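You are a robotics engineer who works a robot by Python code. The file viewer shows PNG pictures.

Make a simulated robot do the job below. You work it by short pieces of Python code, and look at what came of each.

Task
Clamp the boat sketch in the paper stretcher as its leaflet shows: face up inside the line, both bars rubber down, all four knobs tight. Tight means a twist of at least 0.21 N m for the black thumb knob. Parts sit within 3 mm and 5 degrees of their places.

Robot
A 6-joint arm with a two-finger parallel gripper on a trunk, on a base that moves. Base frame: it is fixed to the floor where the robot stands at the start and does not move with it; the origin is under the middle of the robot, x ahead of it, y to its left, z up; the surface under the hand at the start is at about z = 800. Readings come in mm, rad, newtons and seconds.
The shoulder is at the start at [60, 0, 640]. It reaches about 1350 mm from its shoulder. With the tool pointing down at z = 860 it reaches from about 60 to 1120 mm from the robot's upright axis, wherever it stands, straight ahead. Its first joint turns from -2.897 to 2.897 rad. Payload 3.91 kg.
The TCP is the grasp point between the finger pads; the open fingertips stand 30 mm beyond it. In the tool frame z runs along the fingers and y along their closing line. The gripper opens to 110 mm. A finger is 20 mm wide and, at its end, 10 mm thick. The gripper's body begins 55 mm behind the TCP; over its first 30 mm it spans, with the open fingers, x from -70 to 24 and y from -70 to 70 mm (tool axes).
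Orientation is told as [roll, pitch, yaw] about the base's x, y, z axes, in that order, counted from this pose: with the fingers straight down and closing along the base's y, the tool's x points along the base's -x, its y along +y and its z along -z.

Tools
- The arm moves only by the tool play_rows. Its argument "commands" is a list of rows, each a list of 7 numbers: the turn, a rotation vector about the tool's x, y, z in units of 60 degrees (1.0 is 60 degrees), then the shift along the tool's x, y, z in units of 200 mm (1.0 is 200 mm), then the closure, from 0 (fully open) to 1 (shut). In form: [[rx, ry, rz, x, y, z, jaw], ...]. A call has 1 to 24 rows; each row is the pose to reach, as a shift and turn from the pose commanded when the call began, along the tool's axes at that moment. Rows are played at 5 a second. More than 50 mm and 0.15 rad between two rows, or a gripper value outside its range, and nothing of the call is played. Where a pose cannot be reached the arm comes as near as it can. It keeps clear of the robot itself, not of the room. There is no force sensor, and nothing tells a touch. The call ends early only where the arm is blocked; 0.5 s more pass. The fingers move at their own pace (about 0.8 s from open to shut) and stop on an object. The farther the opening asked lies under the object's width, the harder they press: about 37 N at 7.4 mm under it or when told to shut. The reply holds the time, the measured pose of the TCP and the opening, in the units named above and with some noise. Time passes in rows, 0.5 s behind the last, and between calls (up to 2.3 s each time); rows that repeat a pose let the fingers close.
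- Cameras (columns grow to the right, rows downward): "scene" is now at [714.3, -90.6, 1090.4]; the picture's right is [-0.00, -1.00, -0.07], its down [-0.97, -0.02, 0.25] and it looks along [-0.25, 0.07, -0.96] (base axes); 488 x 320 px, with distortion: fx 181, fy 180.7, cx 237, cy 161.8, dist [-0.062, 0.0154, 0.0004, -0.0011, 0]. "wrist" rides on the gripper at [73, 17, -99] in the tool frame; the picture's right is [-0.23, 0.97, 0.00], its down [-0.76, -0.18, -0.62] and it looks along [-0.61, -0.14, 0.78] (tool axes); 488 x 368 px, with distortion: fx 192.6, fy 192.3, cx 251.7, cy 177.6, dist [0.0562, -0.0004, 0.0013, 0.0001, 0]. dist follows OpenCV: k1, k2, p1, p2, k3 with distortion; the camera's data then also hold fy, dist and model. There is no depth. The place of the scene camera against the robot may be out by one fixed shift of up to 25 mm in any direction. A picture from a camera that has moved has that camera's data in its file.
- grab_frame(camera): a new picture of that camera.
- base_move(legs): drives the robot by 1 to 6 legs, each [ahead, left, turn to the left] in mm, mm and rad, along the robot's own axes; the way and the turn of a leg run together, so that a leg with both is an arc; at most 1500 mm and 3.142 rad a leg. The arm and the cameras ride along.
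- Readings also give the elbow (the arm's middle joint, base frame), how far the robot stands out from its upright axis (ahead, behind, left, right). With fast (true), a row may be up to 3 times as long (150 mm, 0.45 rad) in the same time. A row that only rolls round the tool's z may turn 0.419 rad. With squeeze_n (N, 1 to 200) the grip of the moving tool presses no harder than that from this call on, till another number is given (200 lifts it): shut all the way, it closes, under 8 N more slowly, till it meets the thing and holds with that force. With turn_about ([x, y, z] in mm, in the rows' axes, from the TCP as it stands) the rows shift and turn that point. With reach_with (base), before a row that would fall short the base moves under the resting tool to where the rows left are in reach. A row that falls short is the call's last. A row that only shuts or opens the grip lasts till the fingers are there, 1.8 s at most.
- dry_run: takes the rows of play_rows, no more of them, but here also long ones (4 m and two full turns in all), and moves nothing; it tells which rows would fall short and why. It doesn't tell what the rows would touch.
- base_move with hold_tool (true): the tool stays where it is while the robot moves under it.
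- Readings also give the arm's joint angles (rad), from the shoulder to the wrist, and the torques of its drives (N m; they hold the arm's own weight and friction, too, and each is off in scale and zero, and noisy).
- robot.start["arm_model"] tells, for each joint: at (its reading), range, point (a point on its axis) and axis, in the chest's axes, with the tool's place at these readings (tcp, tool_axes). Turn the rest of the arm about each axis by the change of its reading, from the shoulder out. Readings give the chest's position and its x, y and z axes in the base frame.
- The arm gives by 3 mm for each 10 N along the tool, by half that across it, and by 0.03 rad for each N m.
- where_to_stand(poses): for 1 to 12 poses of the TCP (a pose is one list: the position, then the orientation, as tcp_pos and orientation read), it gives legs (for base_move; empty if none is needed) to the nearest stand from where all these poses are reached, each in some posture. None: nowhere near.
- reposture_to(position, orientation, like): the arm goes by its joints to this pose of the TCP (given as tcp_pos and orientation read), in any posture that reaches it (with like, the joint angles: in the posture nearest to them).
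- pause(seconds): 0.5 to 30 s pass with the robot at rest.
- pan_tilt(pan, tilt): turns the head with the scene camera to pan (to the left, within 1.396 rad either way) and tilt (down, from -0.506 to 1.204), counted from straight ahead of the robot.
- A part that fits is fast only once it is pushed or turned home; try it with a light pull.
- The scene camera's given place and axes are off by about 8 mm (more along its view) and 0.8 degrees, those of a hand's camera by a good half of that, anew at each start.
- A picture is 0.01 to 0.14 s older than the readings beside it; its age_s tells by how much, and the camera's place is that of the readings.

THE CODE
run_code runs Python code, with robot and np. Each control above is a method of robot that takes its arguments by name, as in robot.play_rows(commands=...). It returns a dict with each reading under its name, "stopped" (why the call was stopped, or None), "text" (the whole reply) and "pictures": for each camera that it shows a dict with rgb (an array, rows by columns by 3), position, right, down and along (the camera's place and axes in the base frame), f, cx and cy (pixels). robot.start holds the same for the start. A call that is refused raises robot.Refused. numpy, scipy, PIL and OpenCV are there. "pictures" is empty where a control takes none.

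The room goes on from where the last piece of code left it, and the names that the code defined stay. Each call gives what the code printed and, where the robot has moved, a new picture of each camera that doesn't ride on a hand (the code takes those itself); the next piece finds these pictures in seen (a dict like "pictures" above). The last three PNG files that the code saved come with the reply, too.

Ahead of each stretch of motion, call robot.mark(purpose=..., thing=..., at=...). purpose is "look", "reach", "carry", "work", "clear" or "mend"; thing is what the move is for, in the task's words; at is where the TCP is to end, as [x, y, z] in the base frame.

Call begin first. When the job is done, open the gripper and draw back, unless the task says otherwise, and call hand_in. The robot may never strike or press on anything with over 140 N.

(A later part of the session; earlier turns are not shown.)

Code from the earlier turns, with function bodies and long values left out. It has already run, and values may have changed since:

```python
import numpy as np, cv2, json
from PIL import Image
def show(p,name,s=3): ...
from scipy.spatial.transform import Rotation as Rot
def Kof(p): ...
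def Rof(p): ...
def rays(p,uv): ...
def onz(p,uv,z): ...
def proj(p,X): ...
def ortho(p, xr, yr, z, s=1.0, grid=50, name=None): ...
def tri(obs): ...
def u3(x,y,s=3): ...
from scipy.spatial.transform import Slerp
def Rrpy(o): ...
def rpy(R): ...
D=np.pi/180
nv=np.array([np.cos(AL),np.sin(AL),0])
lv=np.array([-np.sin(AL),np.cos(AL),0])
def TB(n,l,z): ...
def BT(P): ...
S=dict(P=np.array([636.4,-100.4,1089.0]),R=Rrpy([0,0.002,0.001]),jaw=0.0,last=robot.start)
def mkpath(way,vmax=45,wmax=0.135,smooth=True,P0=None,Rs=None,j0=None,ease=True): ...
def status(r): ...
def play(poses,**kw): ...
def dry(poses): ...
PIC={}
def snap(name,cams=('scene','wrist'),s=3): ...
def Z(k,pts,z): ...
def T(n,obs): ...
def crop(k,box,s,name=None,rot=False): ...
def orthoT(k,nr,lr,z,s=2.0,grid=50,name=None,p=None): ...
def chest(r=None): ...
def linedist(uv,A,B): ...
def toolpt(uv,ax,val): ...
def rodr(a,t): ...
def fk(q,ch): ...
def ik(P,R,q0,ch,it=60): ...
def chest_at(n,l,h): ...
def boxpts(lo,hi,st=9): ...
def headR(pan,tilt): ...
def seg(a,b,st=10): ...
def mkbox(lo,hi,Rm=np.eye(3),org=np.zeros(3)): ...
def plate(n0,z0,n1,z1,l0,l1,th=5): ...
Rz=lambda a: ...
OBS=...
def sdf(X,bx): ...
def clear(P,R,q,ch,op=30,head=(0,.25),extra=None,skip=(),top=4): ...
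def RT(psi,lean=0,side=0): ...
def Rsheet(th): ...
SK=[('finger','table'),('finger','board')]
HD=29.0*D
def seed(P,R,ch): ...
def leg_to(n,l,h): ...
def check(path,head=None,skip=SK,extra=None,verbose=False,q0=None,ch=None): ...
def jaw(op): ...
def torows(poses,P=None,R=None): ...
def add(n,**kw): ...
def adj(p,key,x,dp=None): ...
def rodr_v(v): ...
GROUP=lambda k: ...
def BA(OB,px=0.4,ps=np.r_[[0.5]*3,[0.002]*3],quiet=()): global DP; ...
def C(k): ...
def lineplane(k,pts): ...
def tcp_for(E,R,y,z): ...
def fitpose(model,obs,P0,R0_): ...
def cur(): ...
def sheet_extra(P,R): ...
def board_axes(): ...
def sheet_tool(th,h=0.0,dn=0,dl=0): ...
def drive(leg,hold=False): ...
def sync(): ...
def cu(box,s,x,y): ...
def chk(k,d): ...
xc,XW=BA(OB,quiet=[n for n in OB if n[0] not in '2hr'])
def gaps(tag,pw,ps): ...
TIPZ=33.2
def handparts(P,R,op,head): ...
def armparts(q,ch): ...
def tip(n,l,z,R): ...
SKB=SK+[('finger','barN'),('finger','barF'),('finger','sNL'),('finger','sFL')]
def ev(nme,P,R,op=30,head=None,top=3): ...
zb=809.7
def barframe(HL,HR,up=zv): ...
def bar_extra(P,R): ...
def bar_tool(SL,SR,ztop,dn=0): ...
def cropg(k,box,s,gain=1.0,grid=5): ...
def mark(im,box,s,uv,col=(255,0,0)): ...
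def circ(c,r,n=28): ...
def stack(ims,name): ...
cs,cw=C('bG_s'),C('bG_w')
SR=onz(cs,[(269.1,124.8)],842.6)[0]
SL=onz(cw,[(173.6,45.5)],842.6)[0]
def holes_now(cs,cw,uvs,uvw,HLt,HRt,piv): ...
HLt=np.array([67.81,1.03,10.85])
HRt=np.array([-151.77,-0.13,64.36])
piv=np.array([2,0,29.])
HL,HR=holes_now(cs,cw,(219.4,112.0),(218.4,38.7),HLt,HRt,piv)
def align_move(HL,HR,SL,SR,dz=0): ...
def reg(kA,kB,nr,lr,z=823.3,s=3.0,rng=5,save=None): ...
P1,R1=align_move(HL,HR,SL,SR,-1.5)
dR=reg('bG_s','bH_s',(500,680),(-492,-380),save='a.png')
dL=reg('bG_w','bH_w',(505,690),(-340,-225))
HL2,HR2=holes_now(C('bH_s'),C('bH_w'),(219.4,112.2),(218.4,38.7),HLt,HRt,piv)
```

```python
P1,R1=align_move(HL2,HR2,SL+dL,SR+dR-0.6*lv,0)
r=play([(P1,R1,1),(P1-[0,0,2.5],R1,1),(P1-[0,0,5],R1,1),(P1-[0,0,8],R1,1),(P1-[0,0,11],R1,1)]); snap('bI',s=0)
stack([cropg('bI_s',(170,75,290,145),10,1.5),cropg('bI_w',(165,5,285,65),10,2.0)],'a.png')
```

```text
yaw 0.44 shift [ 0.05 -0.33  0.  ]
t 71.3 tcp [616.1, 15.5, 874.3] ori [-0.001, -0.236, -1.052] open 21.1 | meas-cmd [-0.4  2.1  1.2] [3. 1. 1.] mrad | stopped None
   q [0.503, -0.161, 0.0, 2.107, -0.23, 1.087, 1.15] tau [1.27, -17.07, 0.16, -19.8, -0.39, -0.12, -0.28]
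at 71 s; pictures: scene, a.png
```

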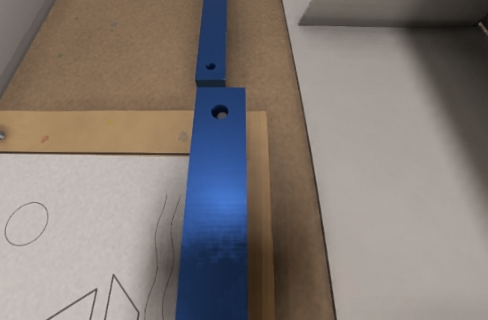

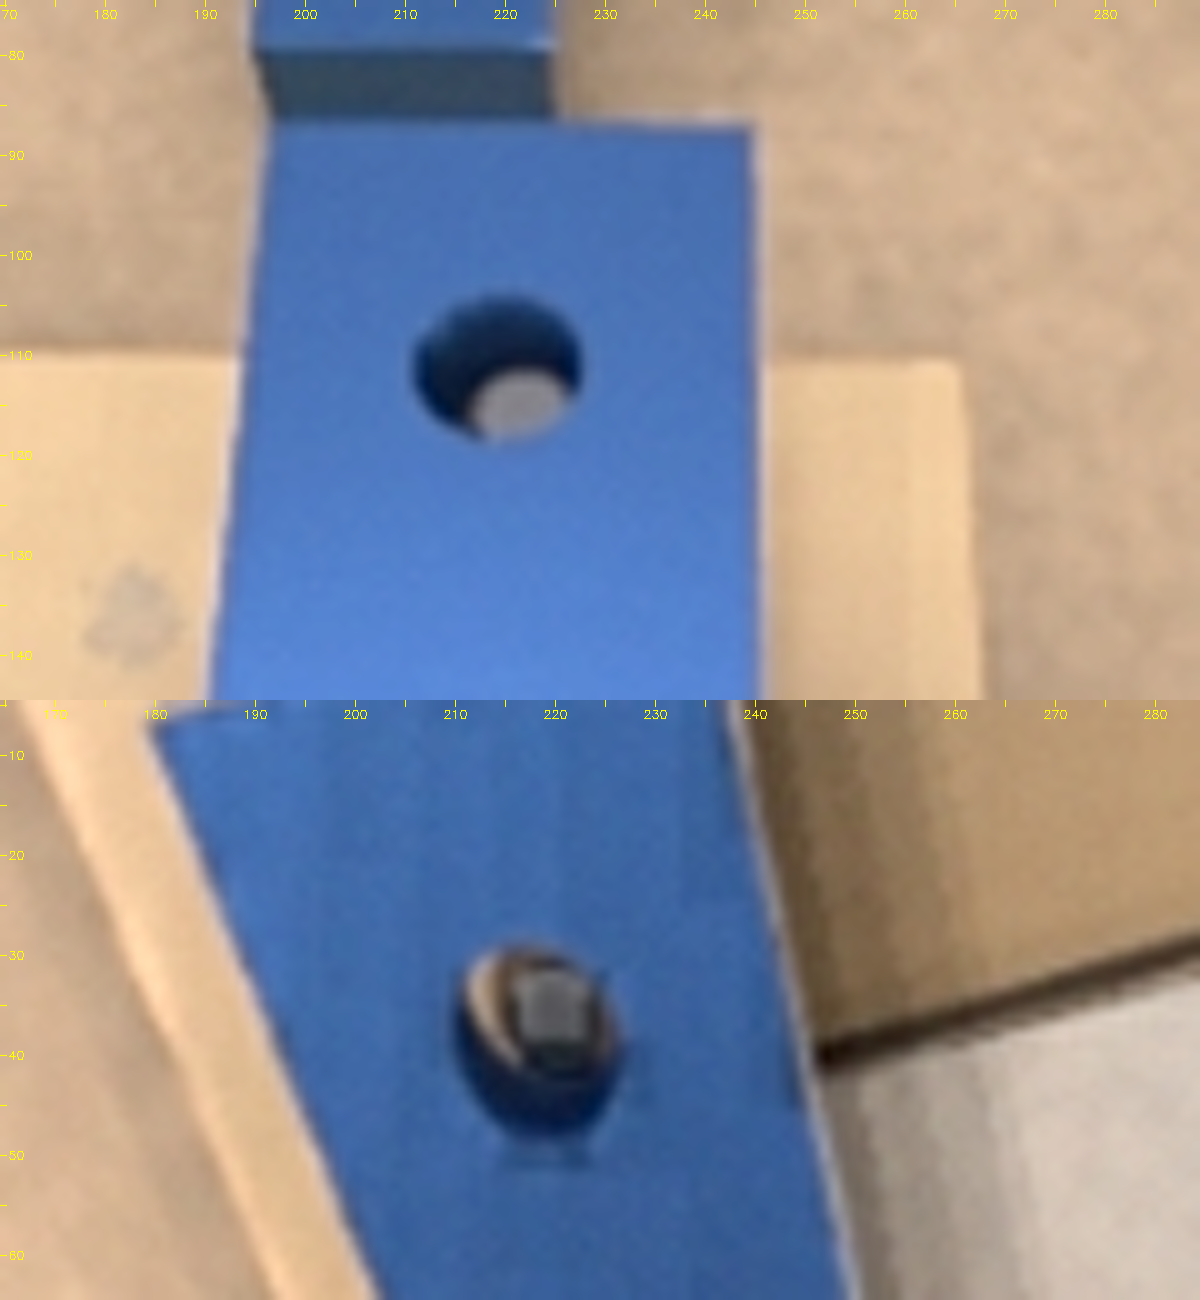

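```python
P=S['P']; R=S['R']
r=play([(P-[0,0,z],R,1) for z in (5,9,12,13.6)]); snap('bJ',s=0)
stack([cropg('bJ_s',(150,60,300,160),8,1.5),cropg('bJ_w',(150,0,300,80),8,2.0)],'a.png')
```

```text
t 72.3 tcp [615.8, 16.7, 862.5] ori [-0.001, -0.24, -1.051] open 21.1 | meas-cmd [-0.7  3.3  3. ] [-0. -1.  2.] mrad | stopped None
   q [0.501, -0.155, 0.0, 2.124, -0.237, 1.063, 1.159] tau [1.19, -16.19, -0.04, -18.95, -0.51, 0.09, -0.04]
at 72 s; pictures: scene, a.png
```

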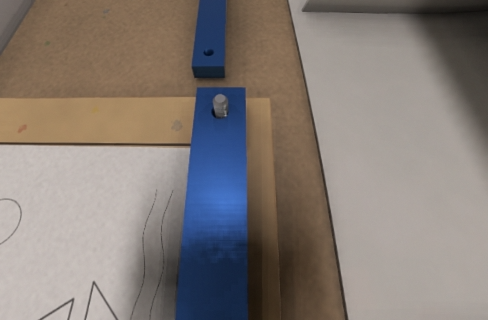

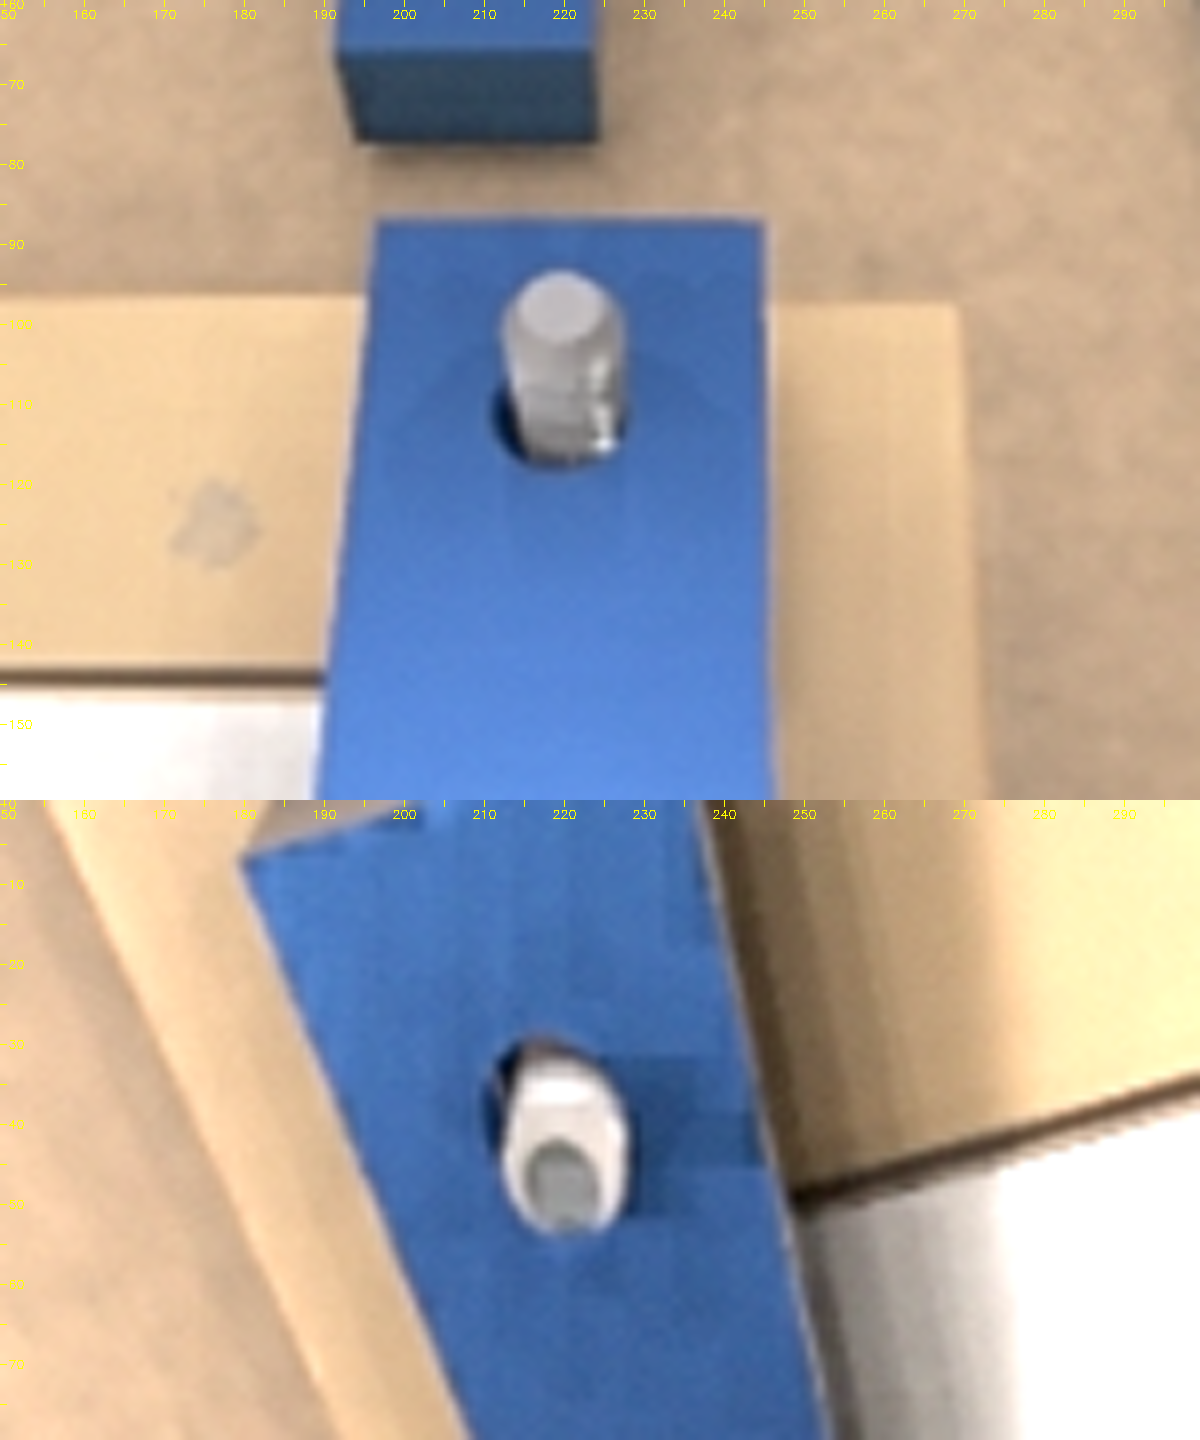

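```python
print('leaflet top',BT(XW['LTL']),BT(XW['LTR']))
bt=[T('bottle top',dict(sC_s=(447,345),sE_s=(640,343),sB_s=(557,342))),T('bottle top2',dict(sC_s=(452,430),sE_s=(640,428),sB_s=(562,413))),T('bottle w',dict(sB_w=(1347,170),sE_w=(1196,223))),T('bottle w2',dict(sB_w=(1312,280),sE_w=(1178,330)))]
for st in [(67.7,-9.4),(100,-60),(120,-90),(100,-20)]:
    ch=chest_at(*st,HD); print('stand',st)
    for lam in (0,7,14):
        for sd in (0,5):
            for gl in (-600,):
                R=RT(-90.5,-lam,sd); P=tip(545,gl,801.5+10*np.sin(lam*D)+28*np.sin(sd*D),R); q,ok=seed(P,R,ch)
                print('  ',lam,sd,gl,ok,clear(P,R,q,ch,op=34,skip=SKB,top=3))
```

```text
leaflet top [ 432.96 -255.72 1062.57] [ 436.94 -675.48 1061.94]
bottle top nlz [ 309.69 -125.02  978.31] [0.1, 0.1, 0.1]
bottle top2 nlz [ 351.82 -116.09  977.85] [0.2, 0.8, 0.7]
bottle w nlz [370.08 -98.56 977.54] [0.6, 0.6]
bottle w2 nlz [328.67 -83.2  979.25] [0.8, 0.8]
stand (67.7, -9.4)
   0 0 -600 True [(1, 'fore', 'leaf1'), (36, 'head', 'barN'), (40, 'wrist', 'leaf1')]
   0 5 -600 True [(11, 'fore', 'leaf1'), (37, 'head', 'barN'), (39, 'upper2', 'bottle')]
   7 0 -600 True [(1, 'fore', 'leaf1'), (41, 'wrist', 'leaf1'), (46, 'finger', 'ribR')]
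   7 5 -600 True [(12, 'fore', 'leaf1'), (46, 'finger', 'ribR'), (46, 'upper2', 'bottle')]
   14 0 -600 True [(-1, 'fore', 'leaf1'), (42, 'wrist', 'leaf1'), (46, 'finger', 'ribR')]
   14 5 -600 True [(9, 'fore', 'leaf1'), (46, 'finger', 'ribR'), (52, 'upper2', 'bottle')]
stand (100, -60)
   0 0 -600 True [(5, 'fore', 'leaf1'), (29, 'upper', 'table'), (36, 'head', 'barN')]
   0 5 -600 True [(16, 'fore', 'leaf1'), (26, 'upper', 'table'), (31, 'upper2', 'bottle')]
   7 0 -600 True [(5, 'fore', 'leaf1'), (32, 'upper', 'table'), (41, 'wrist', 'leaf1')]
   7 5 -600 True [(15, 'fore', 'leaf1'), (30, 'upper', 'table'), (38, 'upper2', 'bottle')]
   14 0 -600 True [(2, 'fore', 'leaf1'), (35, 'upper', 'table'), (43, 'wrist', 'leaf1')]
   14 5 -600 True [(13, 'fore', 'leaf1'), (33, 'upper', 'table'), (44, 'upper2', 'bottle')]
stand (120, -90)
   0 0 -600 True [(7, 'fore', 'leaf1'), (15, 'upper', 'table'), (31, 'upper2', 'bottle')]
   0 5 -600 True [(12, 'upper', 'table'), (18, 'fore', 'leaf1'), (25, 'upper2', 'bottle')]
   7 0 -600 True [(6, 'fore', 'leaf1'), (18, 'upper', 'table'), (38, 'upper2', 'bottle')]
   7 5 -600 True [(15, 'upper', 'table'), (17, 'fore', 'leaf1'), (32, 'upper2', 'bottle')]
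   14 0 -600 True [(3, 'fore', 'leaf1'), (21, 'upper', 'table'), (43, 'upper', 'fount')]
   14 5 -600 True [(14, 'fore', 'leaf1'), (18, 'upper', 'table'), (38, 'upper2', 'bottle')]
stand (100, -20)
   0 0 -600 True [(5, 'fore', 'leaf1'), (26, 'upper', 'table'), (28, 'upper2', 'bottle')]
   0 5 -600 True [(16, 'fore', 'leaf1'), (21, 'upper2', 'bottle'), (23, 'upper', 'table')]
   7 0 -600 True [(5, 'fore', 'leaf1'), (29, 'upper', 'table'), (35, 'upper2', 'bottle')]
   7 5 -600 True [(16, 'fore', 'leaf1'), (26, 'upper', 'table'), (28, 'upper2', 'bottle')]
   14 0 -600 True [(3, 'fore', 'leaf1'), (32, 'upper', 'table'), (41, 'upper2', 'bottle')]
   14 5 -600 True [(13, 'fore', 'leaf1'), (29, 'upper', 'table'), (34, 'upper2', 'bottle')]
at 72 s; pictures: none, as the robot has not moved
```

```python
OBS['bottle']=mkbox([298,-172,860],[372,-95,992])
OBS['bar1']=mkbox([-11,-124,824],[11,124,834.5],Rz(-1.7*D),[537,-350,0])
P=S['P']; R=S['R']
robot.mark(purpose="clear",thing="first bar",at=list(map(float,P+[0,0,35])))
r=play([(P,R,jaw(34)),(P+[0,0,12],R,jaw(34)),(P+TB(2,-5,38),R,jaw(34))])
snap('bK',s=0)
hA=np.array([544.8,-528.9]); hB=np.array([543.3,-752.8]); u=(hB-hA)/np.linalg.norm(hB-hA); psi=np.degrees(np.arctan2(u[1],u[0])); g=hA+72*u
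Rg=RT(psi,0,6); Pg=tip(g[0],g[1],804.6,Rg)
pa=mkpath([(TB(552,-450,905),RT(-91,-7,4),jaw(34)),(Pg+TB(2,18,48),Rg,jaw(34)),(Pg+[0,0,22],Rg,jaw(34),30)],vmax=42)
check(pa,skip=SK); check([(Pg,Rg,jaw(34))],skip=[]); r=dry(pa)
if 'every row is in reach' in r['text']:
    robot.mark(purpose="reach",thing="second bar",at=list(map(float,Pg)))
    r=play(pa); snap('bL'); print(r['stands out'])
stack([cropg('bK_s',(100,40,400,260),3,1.2,0),cropg('bK_w',(100,0,400,200),3,1.2,0)],'a.png')
```

```text
t 74.5 tcp [619.9, 10.6, 900.2] ori [-0.004, -0.237, -1.051] open 34.3 | meas-cmd [-0.9  0.5  2.7] [1. 3. 2.] mrad | stopped None
   q [0.511, -0.166, 0.0, 2.063, -0.229, 1.133, 1.129] tau [1.87, -16.57, 0.01, -18.34, -0.42, 0.06, -0.09]
rows 8 worst [((17, 7), ('finger', 'barN')), ((25, 7), ('fore', 'leaf1')), ((30, 3), ('finger', 'sNR')), ((33, 0), ('finger', 'bar1')), ((44, 7), ('upper2', 'bottle')), ((49, 7), ('upper', 'table')), ((52, 7), ('finger', 'ribR'))] q end [ 0.9   0.28  1.62 -0.09  1.3   0.67]
rows 1 worst [((2, 0), ('finger', 'table')), ((5, 0), ('finger', 'barN')), ((13, 0), ('fore', 'leaf1')), ((42, 0), ('upper2', 'bottle')), ((45, 0), ('finger', 'ribR')), ((45, 0), ('head', 'barN'))] q end [ 0.9   0.29  1.65 -0.09  1.27  0.68]
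every row is in reach
t 76.7 tcp [776.2, -237.9, 859.8] ori [-0.102, 0.005, -1.045] open 34.3 | meas-cmd [-1.2  0.5  0.2] [ 6.  0. -2.] mrad | stopped None
   q [0.899, 0.269, 0.0, 1.63, -0.082, 1.307, 0.672] tau [0.78, -41.32, -0.25, -18.59, -0.3, 0.27, -0.06]
[589.0, 305.0, 305.0, 713.0]
at 77 s; pictures: scene, scene.png, wrist.png, a.png
```

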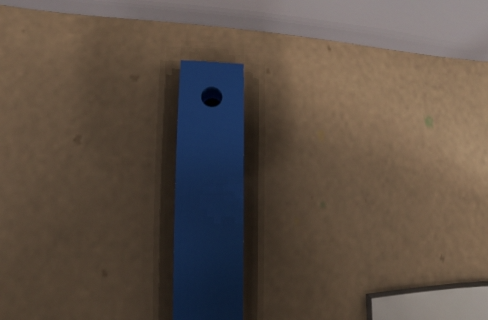

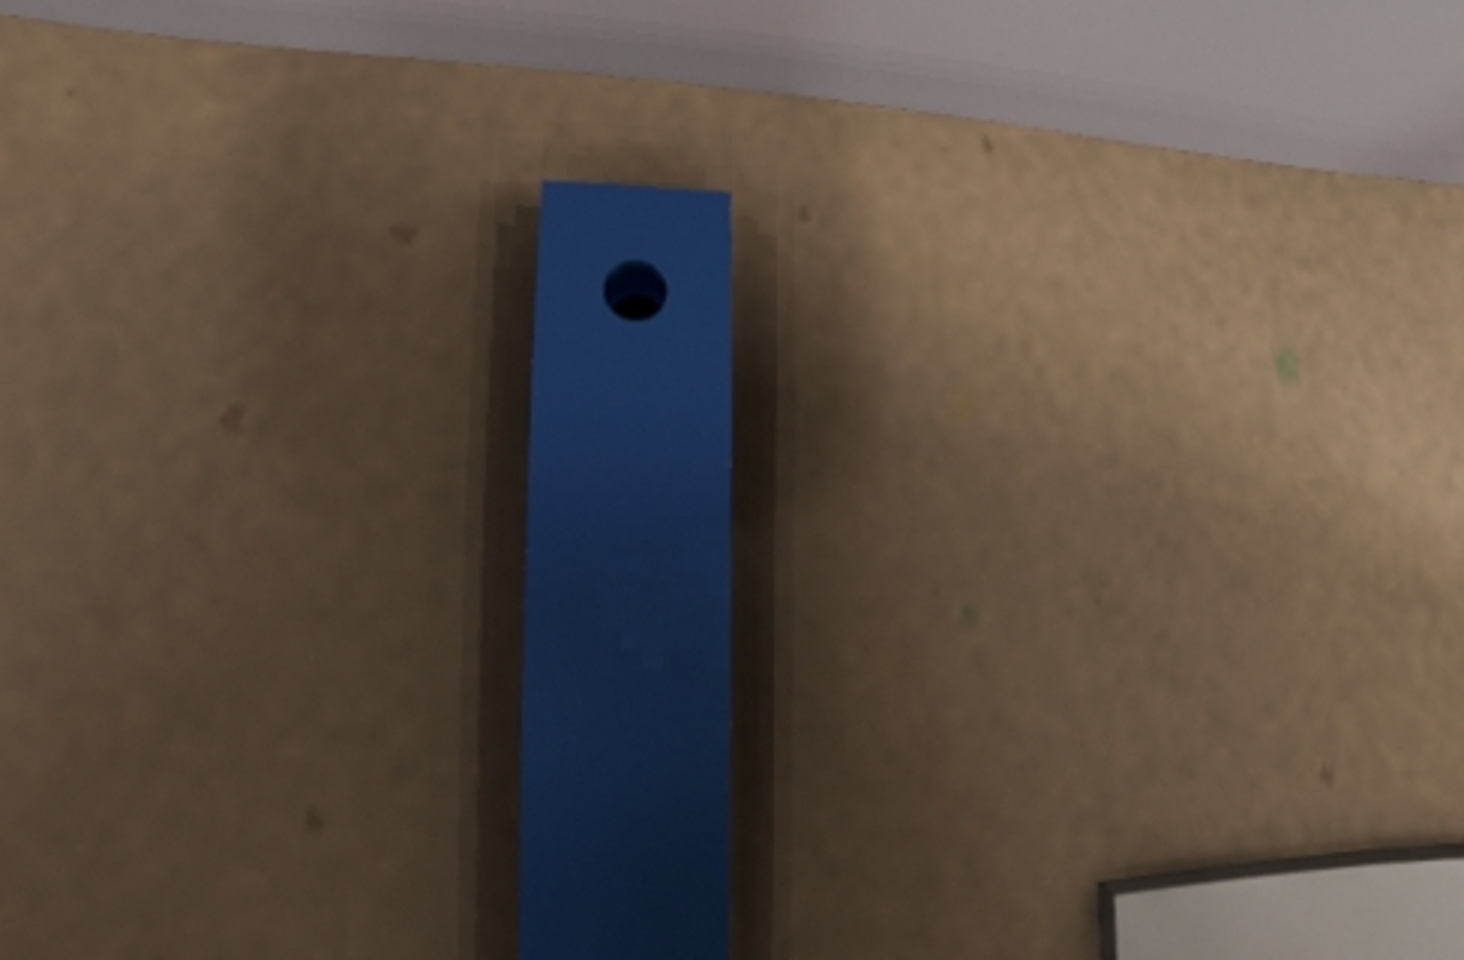

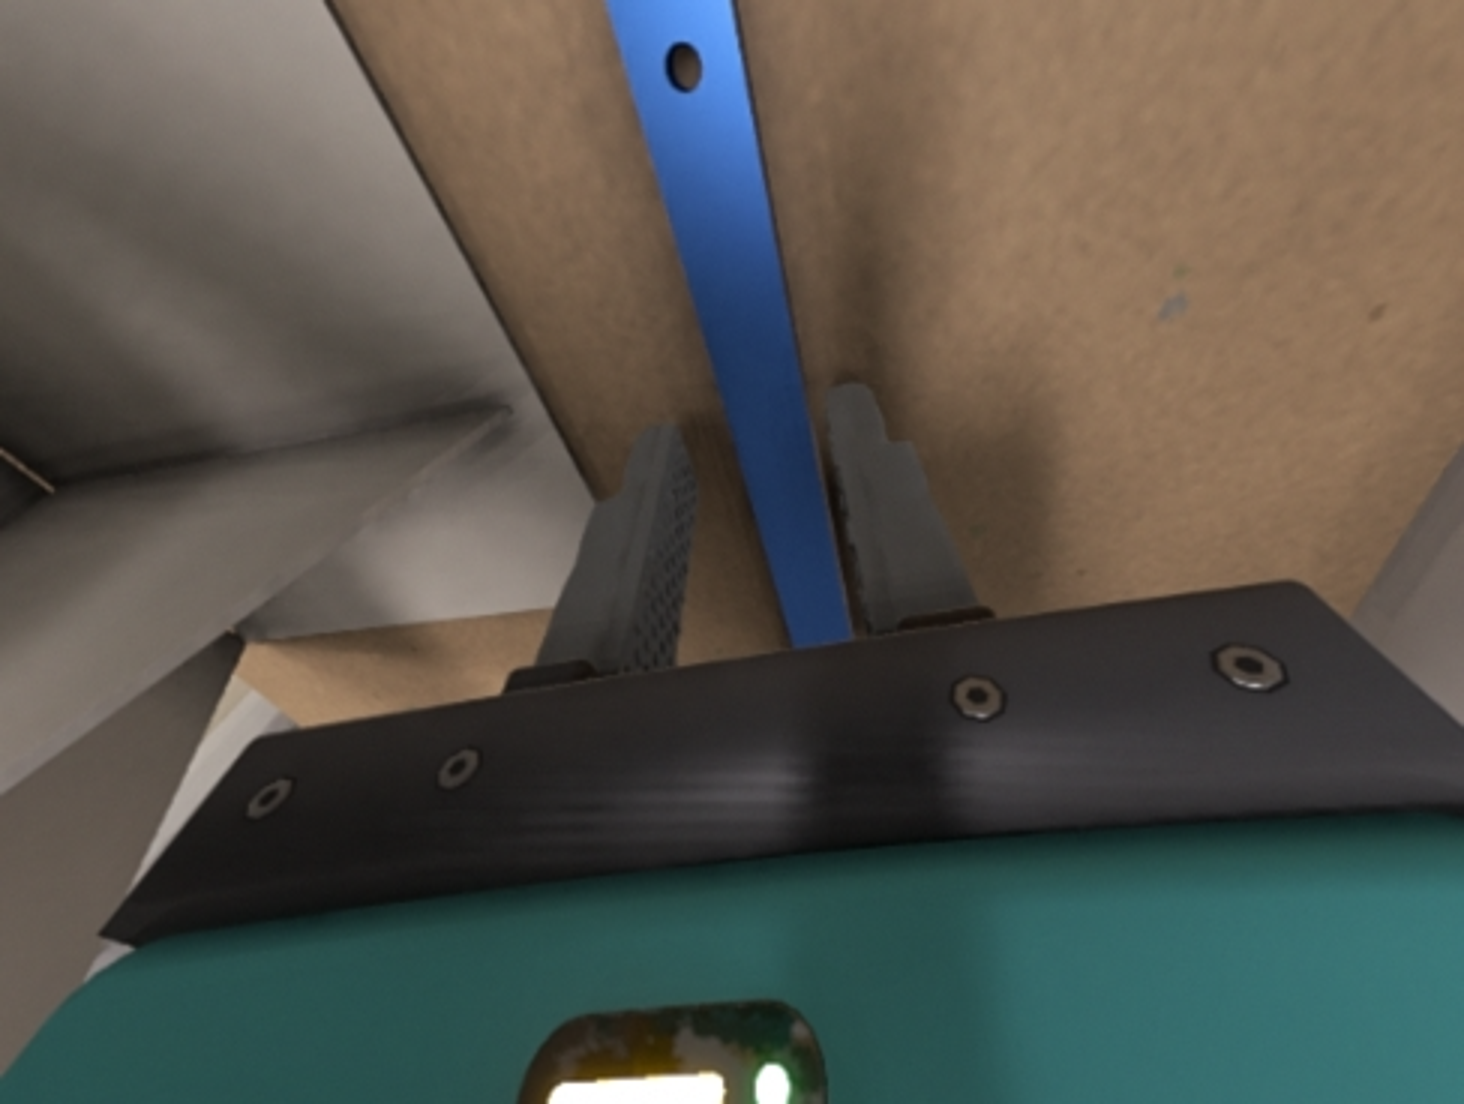

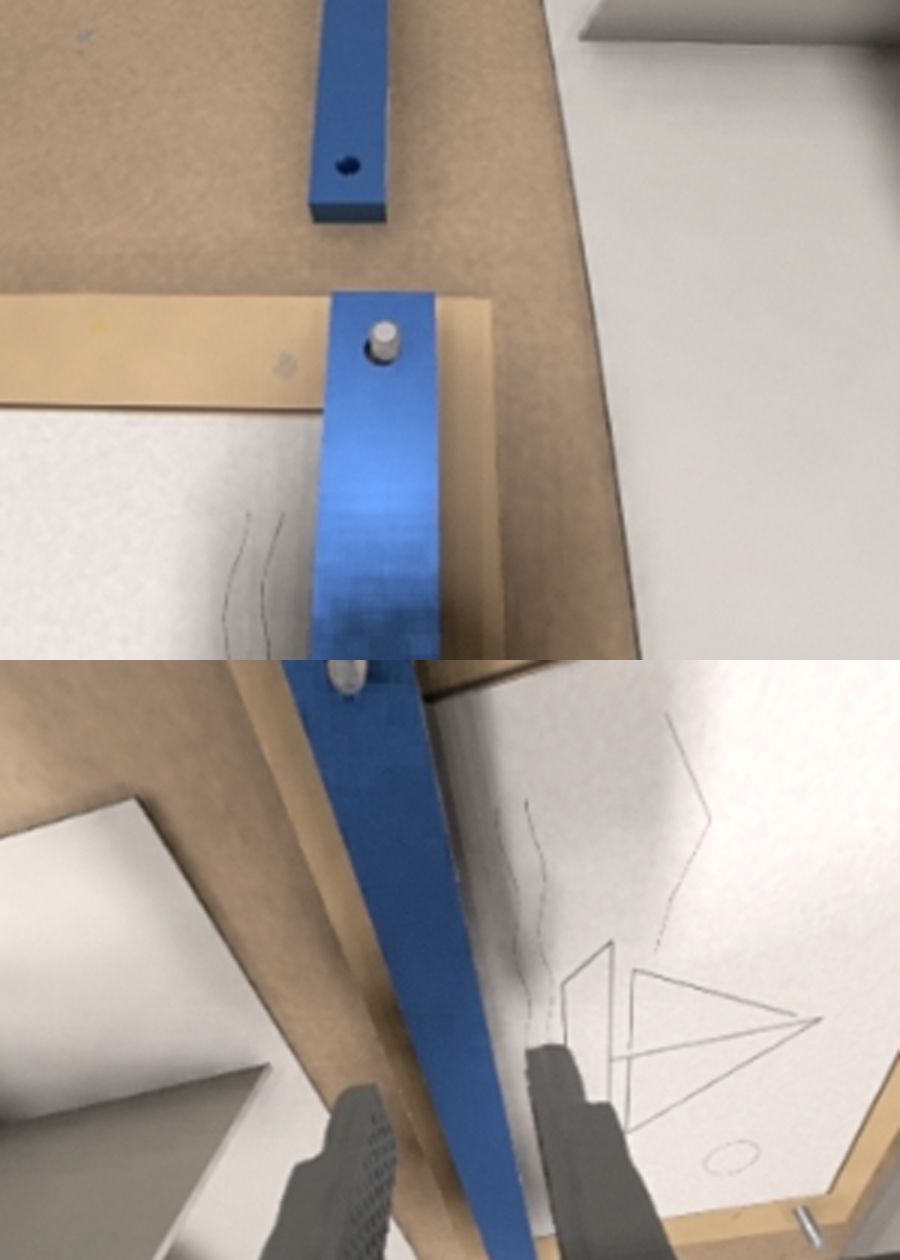

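```python
hL=Z('bL_w',[(684,67)],zb)[0]; hR=Z('bL_s',[(635,291)],zb)[0]; print(hL,hR)
robot.mark(purpose="reach",thing="second bar",at=list(map(float,Pg)))
r=play([(Pg+[0,0,9],Rg,jaw(34)),(Pg+[0,0,1.5],Rg,jaw(32)),(Pg,Rg,jaw(30)),(Pg,Rg,1.0)],squeeze_n=20)
if r['opening']>18 and abs(r['tcp_pos'][2]-Pg[2])<3:
    Pe=Pg+55*nv
    robot.mark(purpose="carry",thing="second bar",at=list(map(float,Pe)))
    r=play([(Pg+8*nv+[0,0,1],Rg,1),(Pg+28*nv+[0,0,1.5],Rg,1),(Pg+48*nv+[0,0,1],Rg,1),(Pe,Rg,1)],squeeze_n=20)
snap('bM')
```

```text
[ 544.07 -527.92  809.7 ] [ 543.1 -752.8  809.7]
t 78.4 tcp [776.9, -237.3, 837.3] ori [-0.102, 0.002, -1.042] open 21.8 | meas-cmd [-0.5  1.1 -0.3] [ 3. -1.  1.] mrad | stopped None
   q [0.899, 0.278, 0.0, 1.658, -0.084, 1.267, 0.675] tau [0.41, -40.89, -0.42, -18.16, 0.0, 0.29, -0.09]
t 79.7 tcp [823.9, -208.7, 838.3] ori [-0.102, 0.004, -1.044] open 21.8 | meas-cmd [-0.8  1.7  0.7] [ 5. -0. -1.] mrad | stopped None
   q [0.841, 0.333, 0.0, 1.578, -0.079, 1.297, 0.73] tau [1.14, -44.3, 0.53, -18.3, -0.02, 0.26, -0.13]
at 80 s; pictures: scene, scene.png, wrist.png
```

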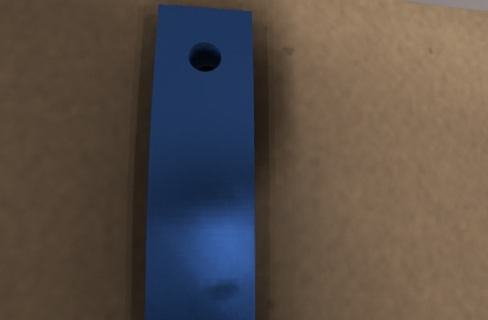

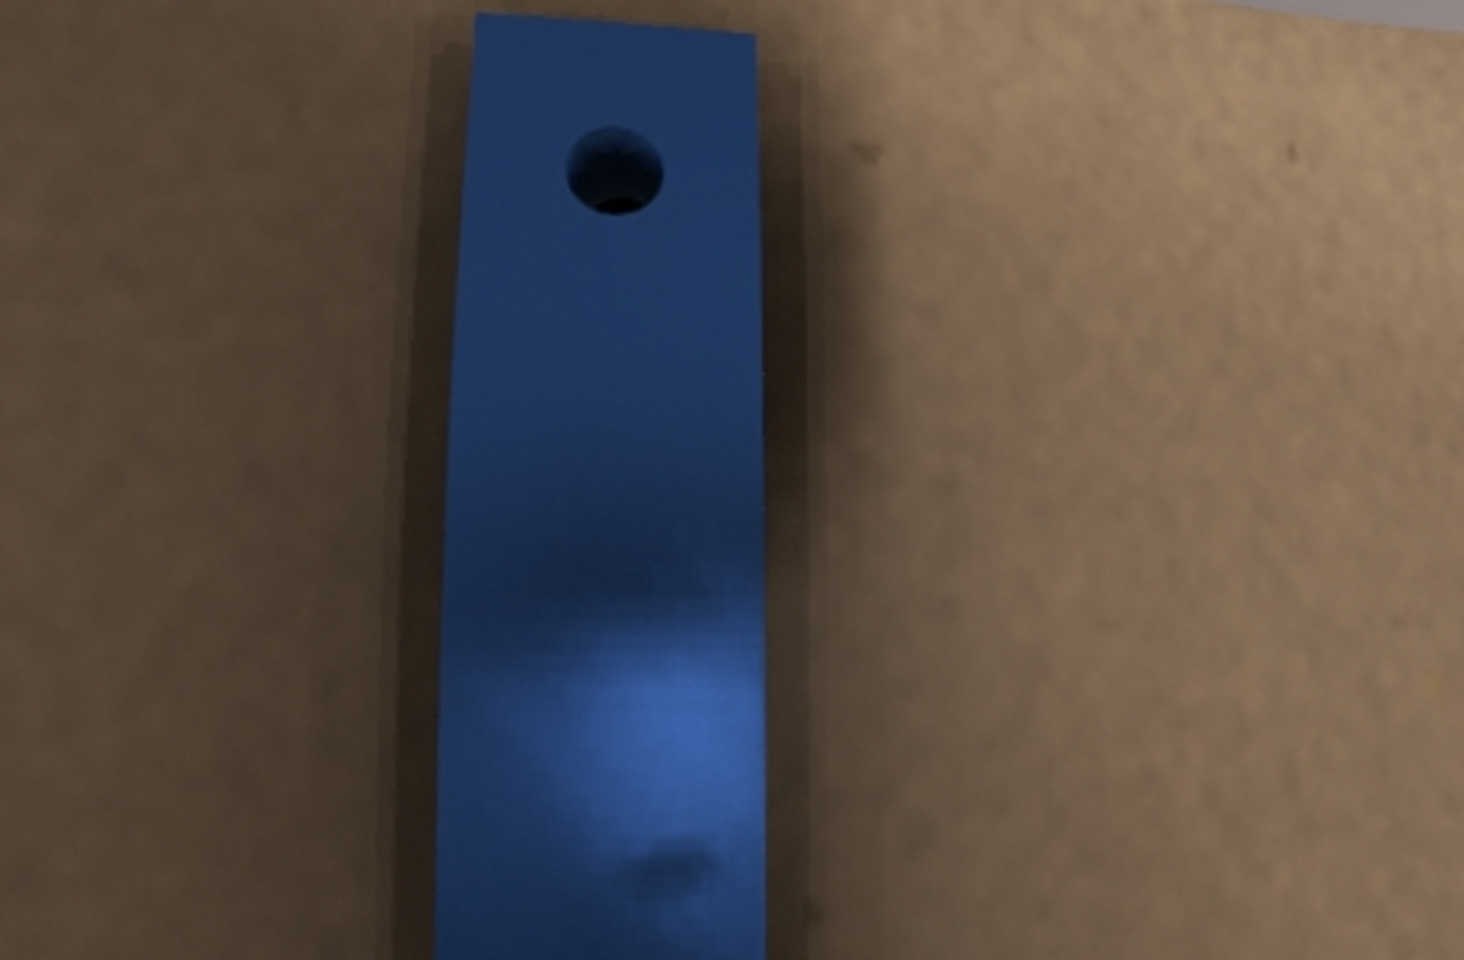

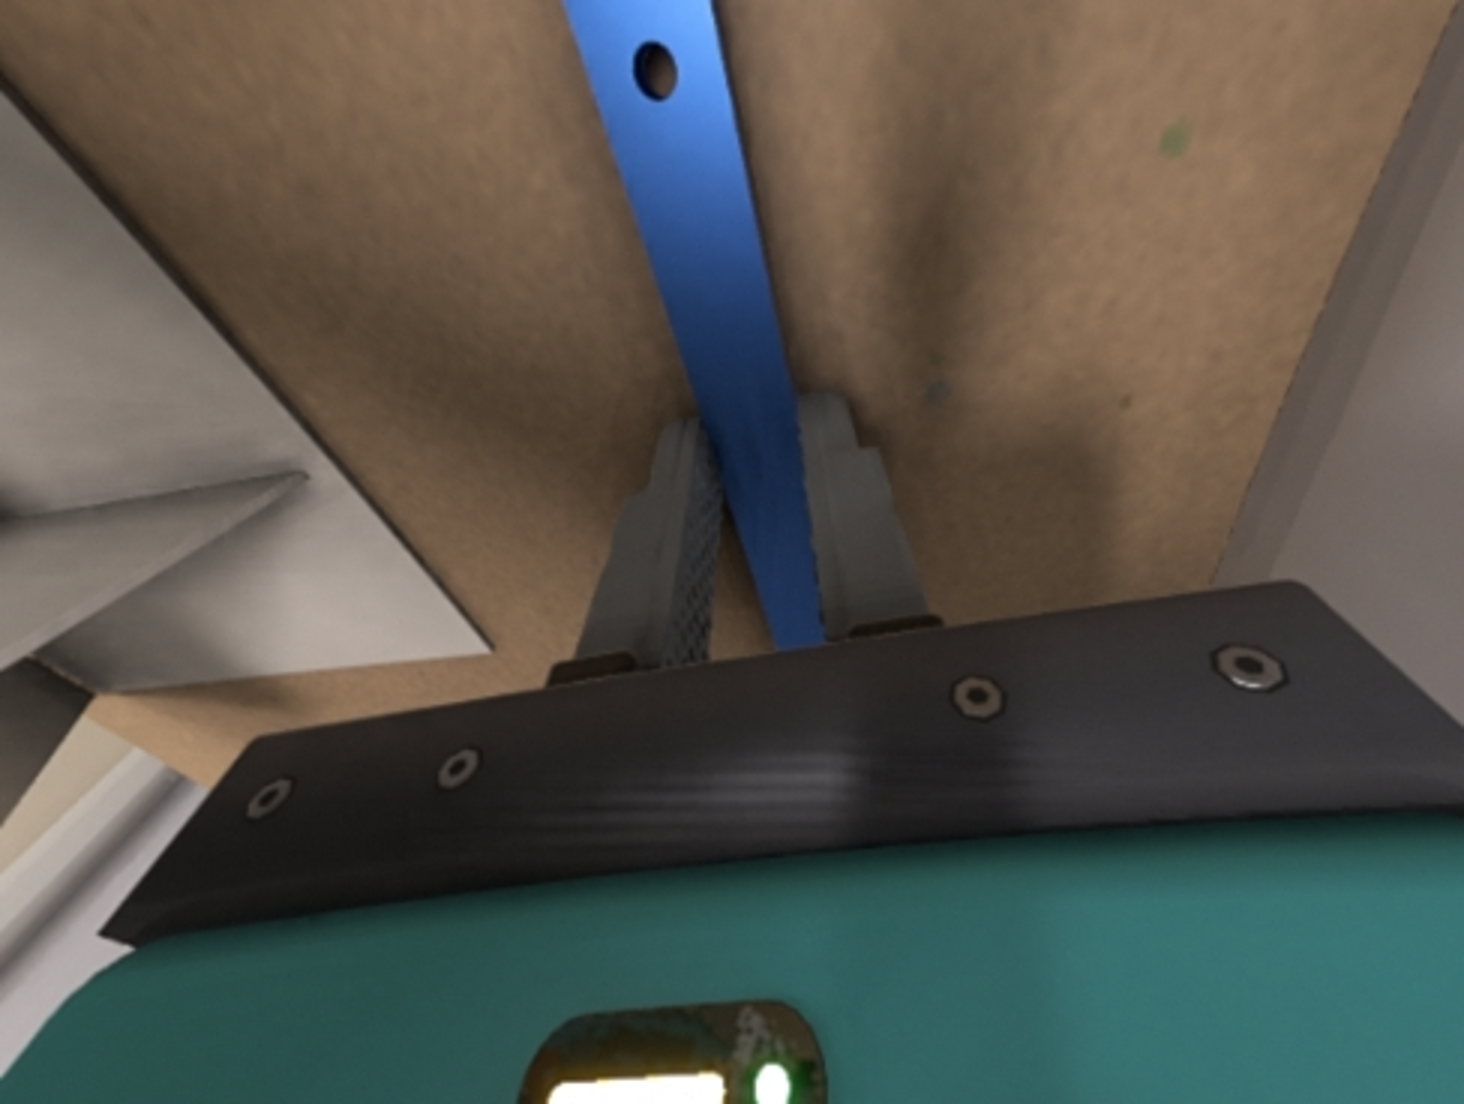

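```python
hL=Z('bM_w',[(656,71)],zb+.5)[0]; hR=Z('bM_s',[(615,170)],zb+.5)[0]; print(hL,hR)
hA,hB=hL[:2],hR[:2]; u=(hB-hA)/np.linalg.norm(hB-hA); psi=np.degrees(np.arctan2(u[1],u[0])); g=hA+73*u
del OBS['barN']
Rg2=RT(psi,-11,-2); Pg2=tip(g[0],g[1],804.3,Rg2)
sl=Slerp([0,1],Rot.from_matrix([S['R'],Rg2])); t0=S['P']+TIPZ*S['R'][:,2]; t1=Pg2+TIPZ*Rg2[:,2]
rows=[(S['P'],S['R'],jaw(32))]
for f in (0.5,1):
    R=sl(f).as_matrix(); rows.append((t0+(t1-t0)*f+[0,0,0.8*(f<1)]-TIPZ*R[:,2],R,jaw(32)))
rows+=[(Pg2,Rg2,jaw(31)),(Pg2,Rg2,1.0)]
check(rows,skip=[])
robot.mark(purpose="reach",thing="second bar",at=list(map(float,Pg2)))
r=play(rows,squeeze_n=200); snap('bN')
```

```text
[ 600.51 -528.16  810.2 ] [ 600.06 -752.44  810.2 ]
rows 5 worst [((2, 0), ('finger', 'table')), ((20, 2), ('fore', 'leaf1')), ((21, 0), ('upper2', 'bottle')), ((35, 0), ('fore2', 'leaf1')), ((37, 0), ('upper', 'table')), ((44, 0), ('wrist', 'wall')), ((53, 1), ('upper', 'fount'))] q end [ 0.83  0.25  1.71 -0.12  1.02  0.76]
t 81.6 tcp [819.0, -206.1, 836.2] ori [0.034, -0.187, -1.039] open 21.3 | meas-cmd [ 0.4  0.9 -0.7] [ 4.  3. -0.] mrad | stopped None
   q [0.834, 0.248, 0.0, 1.707, -0.11, 1.019, 0.754] tau [0.82, -40.32, -0.36, -19.58, -0.2, 0.12, -0.07]
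at 82 s; pictures: scene, scene.png, wrist.png
```

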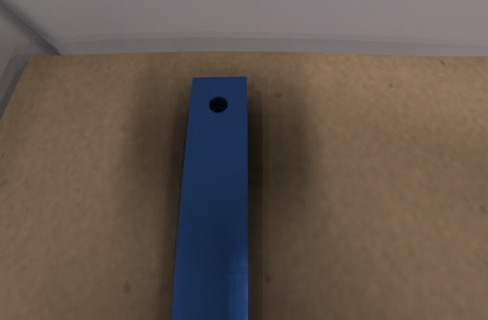

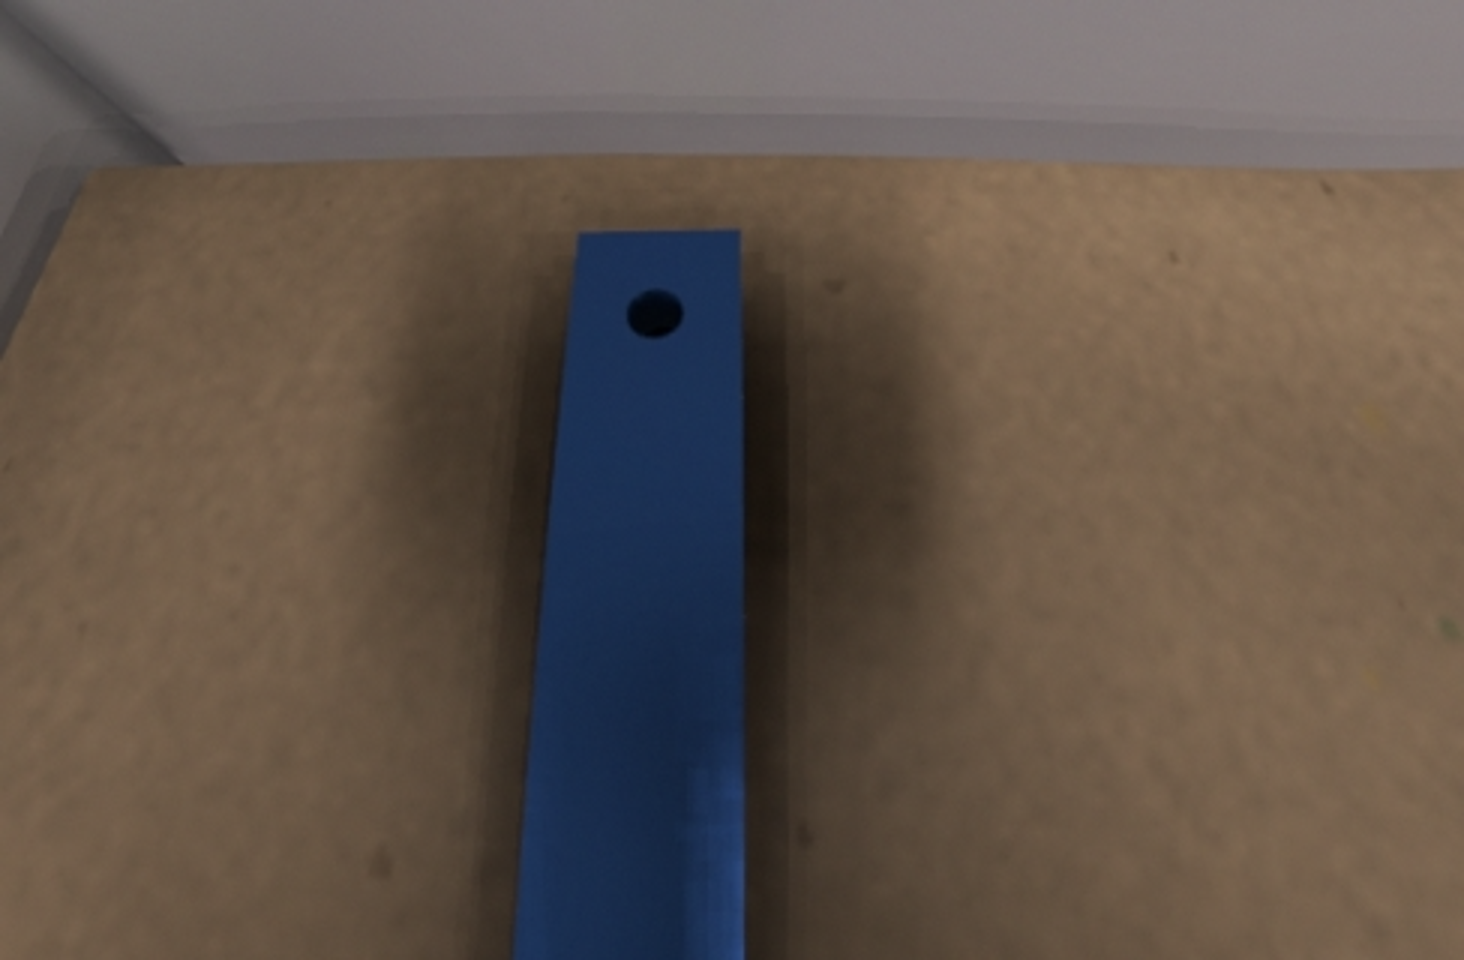

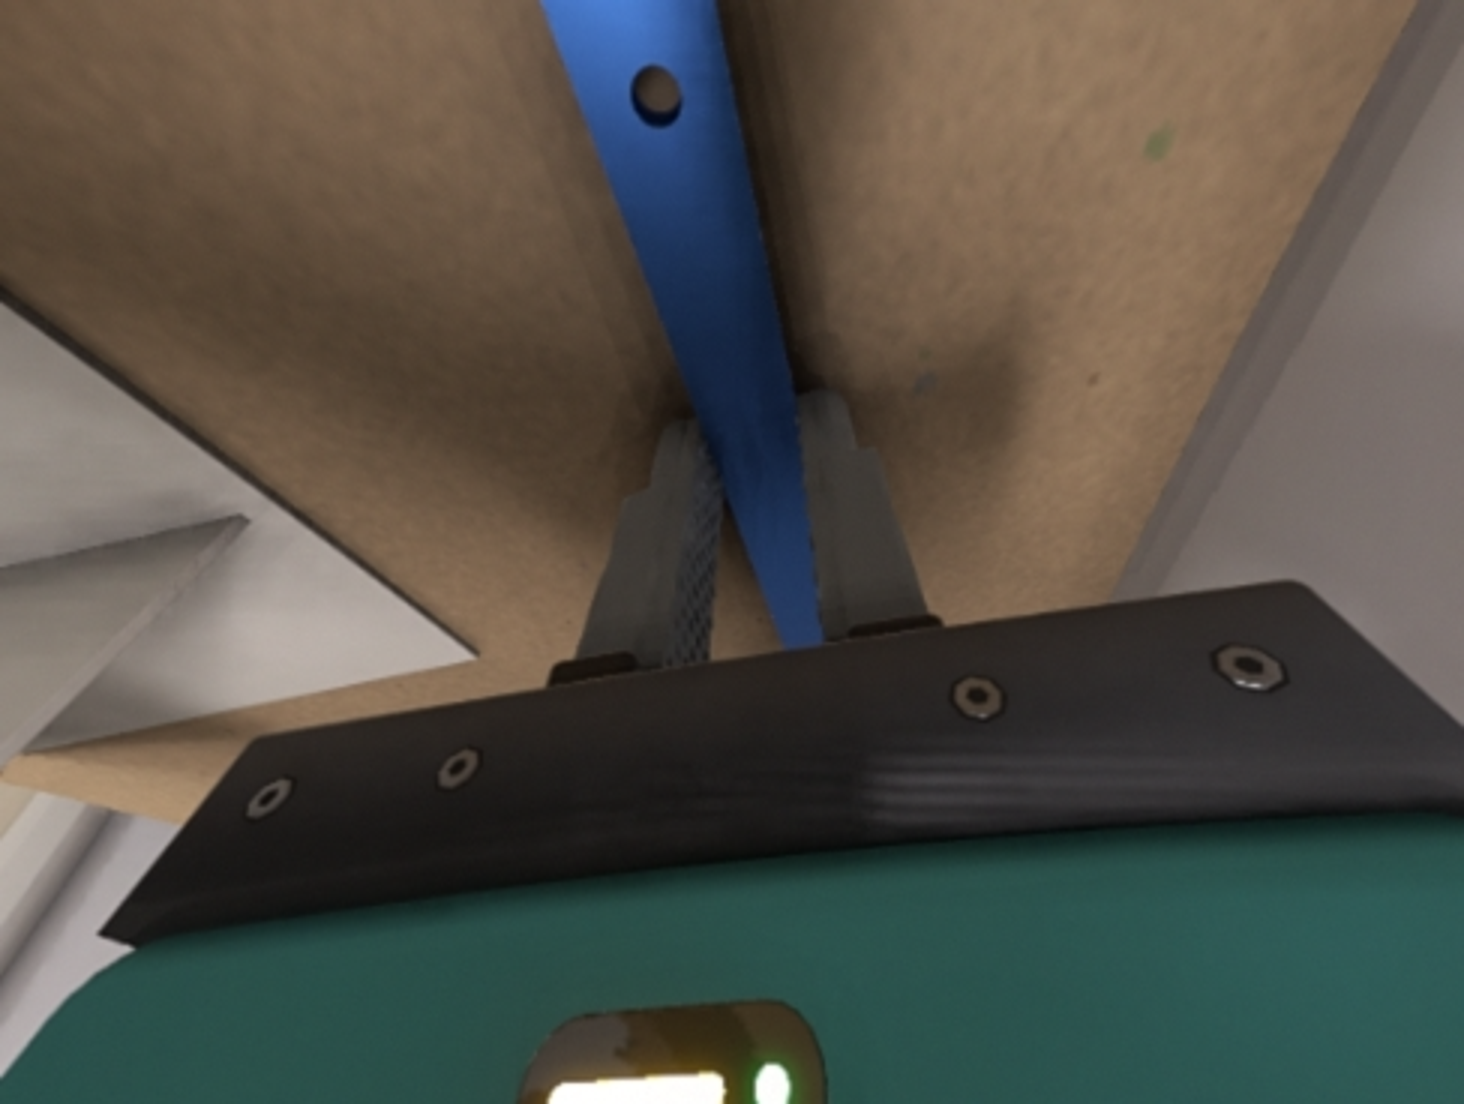

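```python
Pm,Rm=cur()
HLw=onz(C('bN_w'),[u3(657,96)],zb)[0]; HRw=onz(C('bN_s'),[u3(655,313)],zb)[0]; print(BT(HLw),BT(HRw),np.linalg.norm(HLw-HRw))
c,B=barframe(HLw,HRw); bP=Rm.T@(c-Pm); bR=Rm.T@B; HLt=Rm.T@(HLw-Pm); HRt=Rm.T@(HRw-Pm); print('holes in tool',HLt,HRt)
sFR=XW['2sFR']; sFL=sFR+(SL-SR); print(BT(sFL),BT(sFR))
Ph,Rh=bar_tool(sFL,sFR,858,-23)
P=S['P']
pa=mkpath([(P+TB(2,6,35),S['R'],1,25),(TB(622,-520,900),Rz(-0.7*D)@S['R'],1),(Ph+TB(-4,-55,10),Rh,1),(Ph,Rh,1,30)],vmax=42)
check(pa,skip=SK,extra=bar_extra); check([(bar_tool(sFL,sFR,836)[0],Rh,1)],skip=SK); r=dry(pa)
if 'every row is in reach' in r['text']:
    robot.mark(purpose="carry",thing="second bar",at=list(map(float,bar_tool(sFL,sFR,835)[0])))
    r=play(pa); snap('bO',s=0); print(r['stands out'])
    bs=(150,75,250,160); bw=(195,0,295,65)
    a=cropg('bO_s',bs,12,1.5); b=cropg('bO_w',bw,12,2.0)
    for im,box,k,X in ((a,bs,'bO_s',sFR),(b,bw,'bO_w',sFL)):
        mark(im,box,12,proj(C(k),circ(X,2.0,12))); mark(im,box,12,proj(C(k),circ([X[0],X[1],822.7],3,12)),(0,255,0))
    Image.fromarray(a).save('a.png'); Image.fromarray(b).save('b.png'); show(PIC['bO_w'],'wrist.png',2)
```

```text
[ 600.61 -527.55  809.7 ] [ 600.41 -752.81  809.7 ] 225.26376899607982
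holes in tool [70.52 -0.04 13.63] [-150.81   -1.15   55.5 ]
[ 673.06 -242.28  841.74] [ 666.83 -466.72  841.74]
rows 9 worst [((10, 8), ('bar', 'sFR')), ((11, 8), ('bar', 'sFL')), ((25, 8), ('bar', 'board')), ((26, 0), ('bar', 'table')), ((31, 4), ('finger', 'sFR')), ((35, 0), ('fore', 'leaf1')), ((40, 7), ('wrist', 'wall'))] q end [ 0.43 -0.    1.92 -0.17  1.11  1.2 ]
rows 1 worst [((17, 0), ('wrist', 'wall')), ((19, 0), ('rail', 'wall')), ((25, 0), ('body', 'wall')), ((26, 0), ('head', 'wall')), ((33, 0), ('wcam', 'wall')), ((35, 0), ('flange', 'wall'))] q end [ 0.42  0.04  1.91 -0.18  1.08  1.22]
every row is in reach
t 84.0 tcp [712.9, 65.8, 883.6] ori [0.036, -0.181, -1.069] open 21.3 | meas-cmd [-1.4  1.2 -0.9] [ 6.  1. -3.] mrad | stopped None
   q [0.44, -0.003, 0.0, 1.929, -0.162, 1.108, 1.194] tau [0.81, -27.34, -0.27, -19.84, -0.49, 0.0, -0.04]
[648.0, 305.0, 305.0, 405.0]
at 84 s; pictures: scene, a.png, b.png, wrist.png
```

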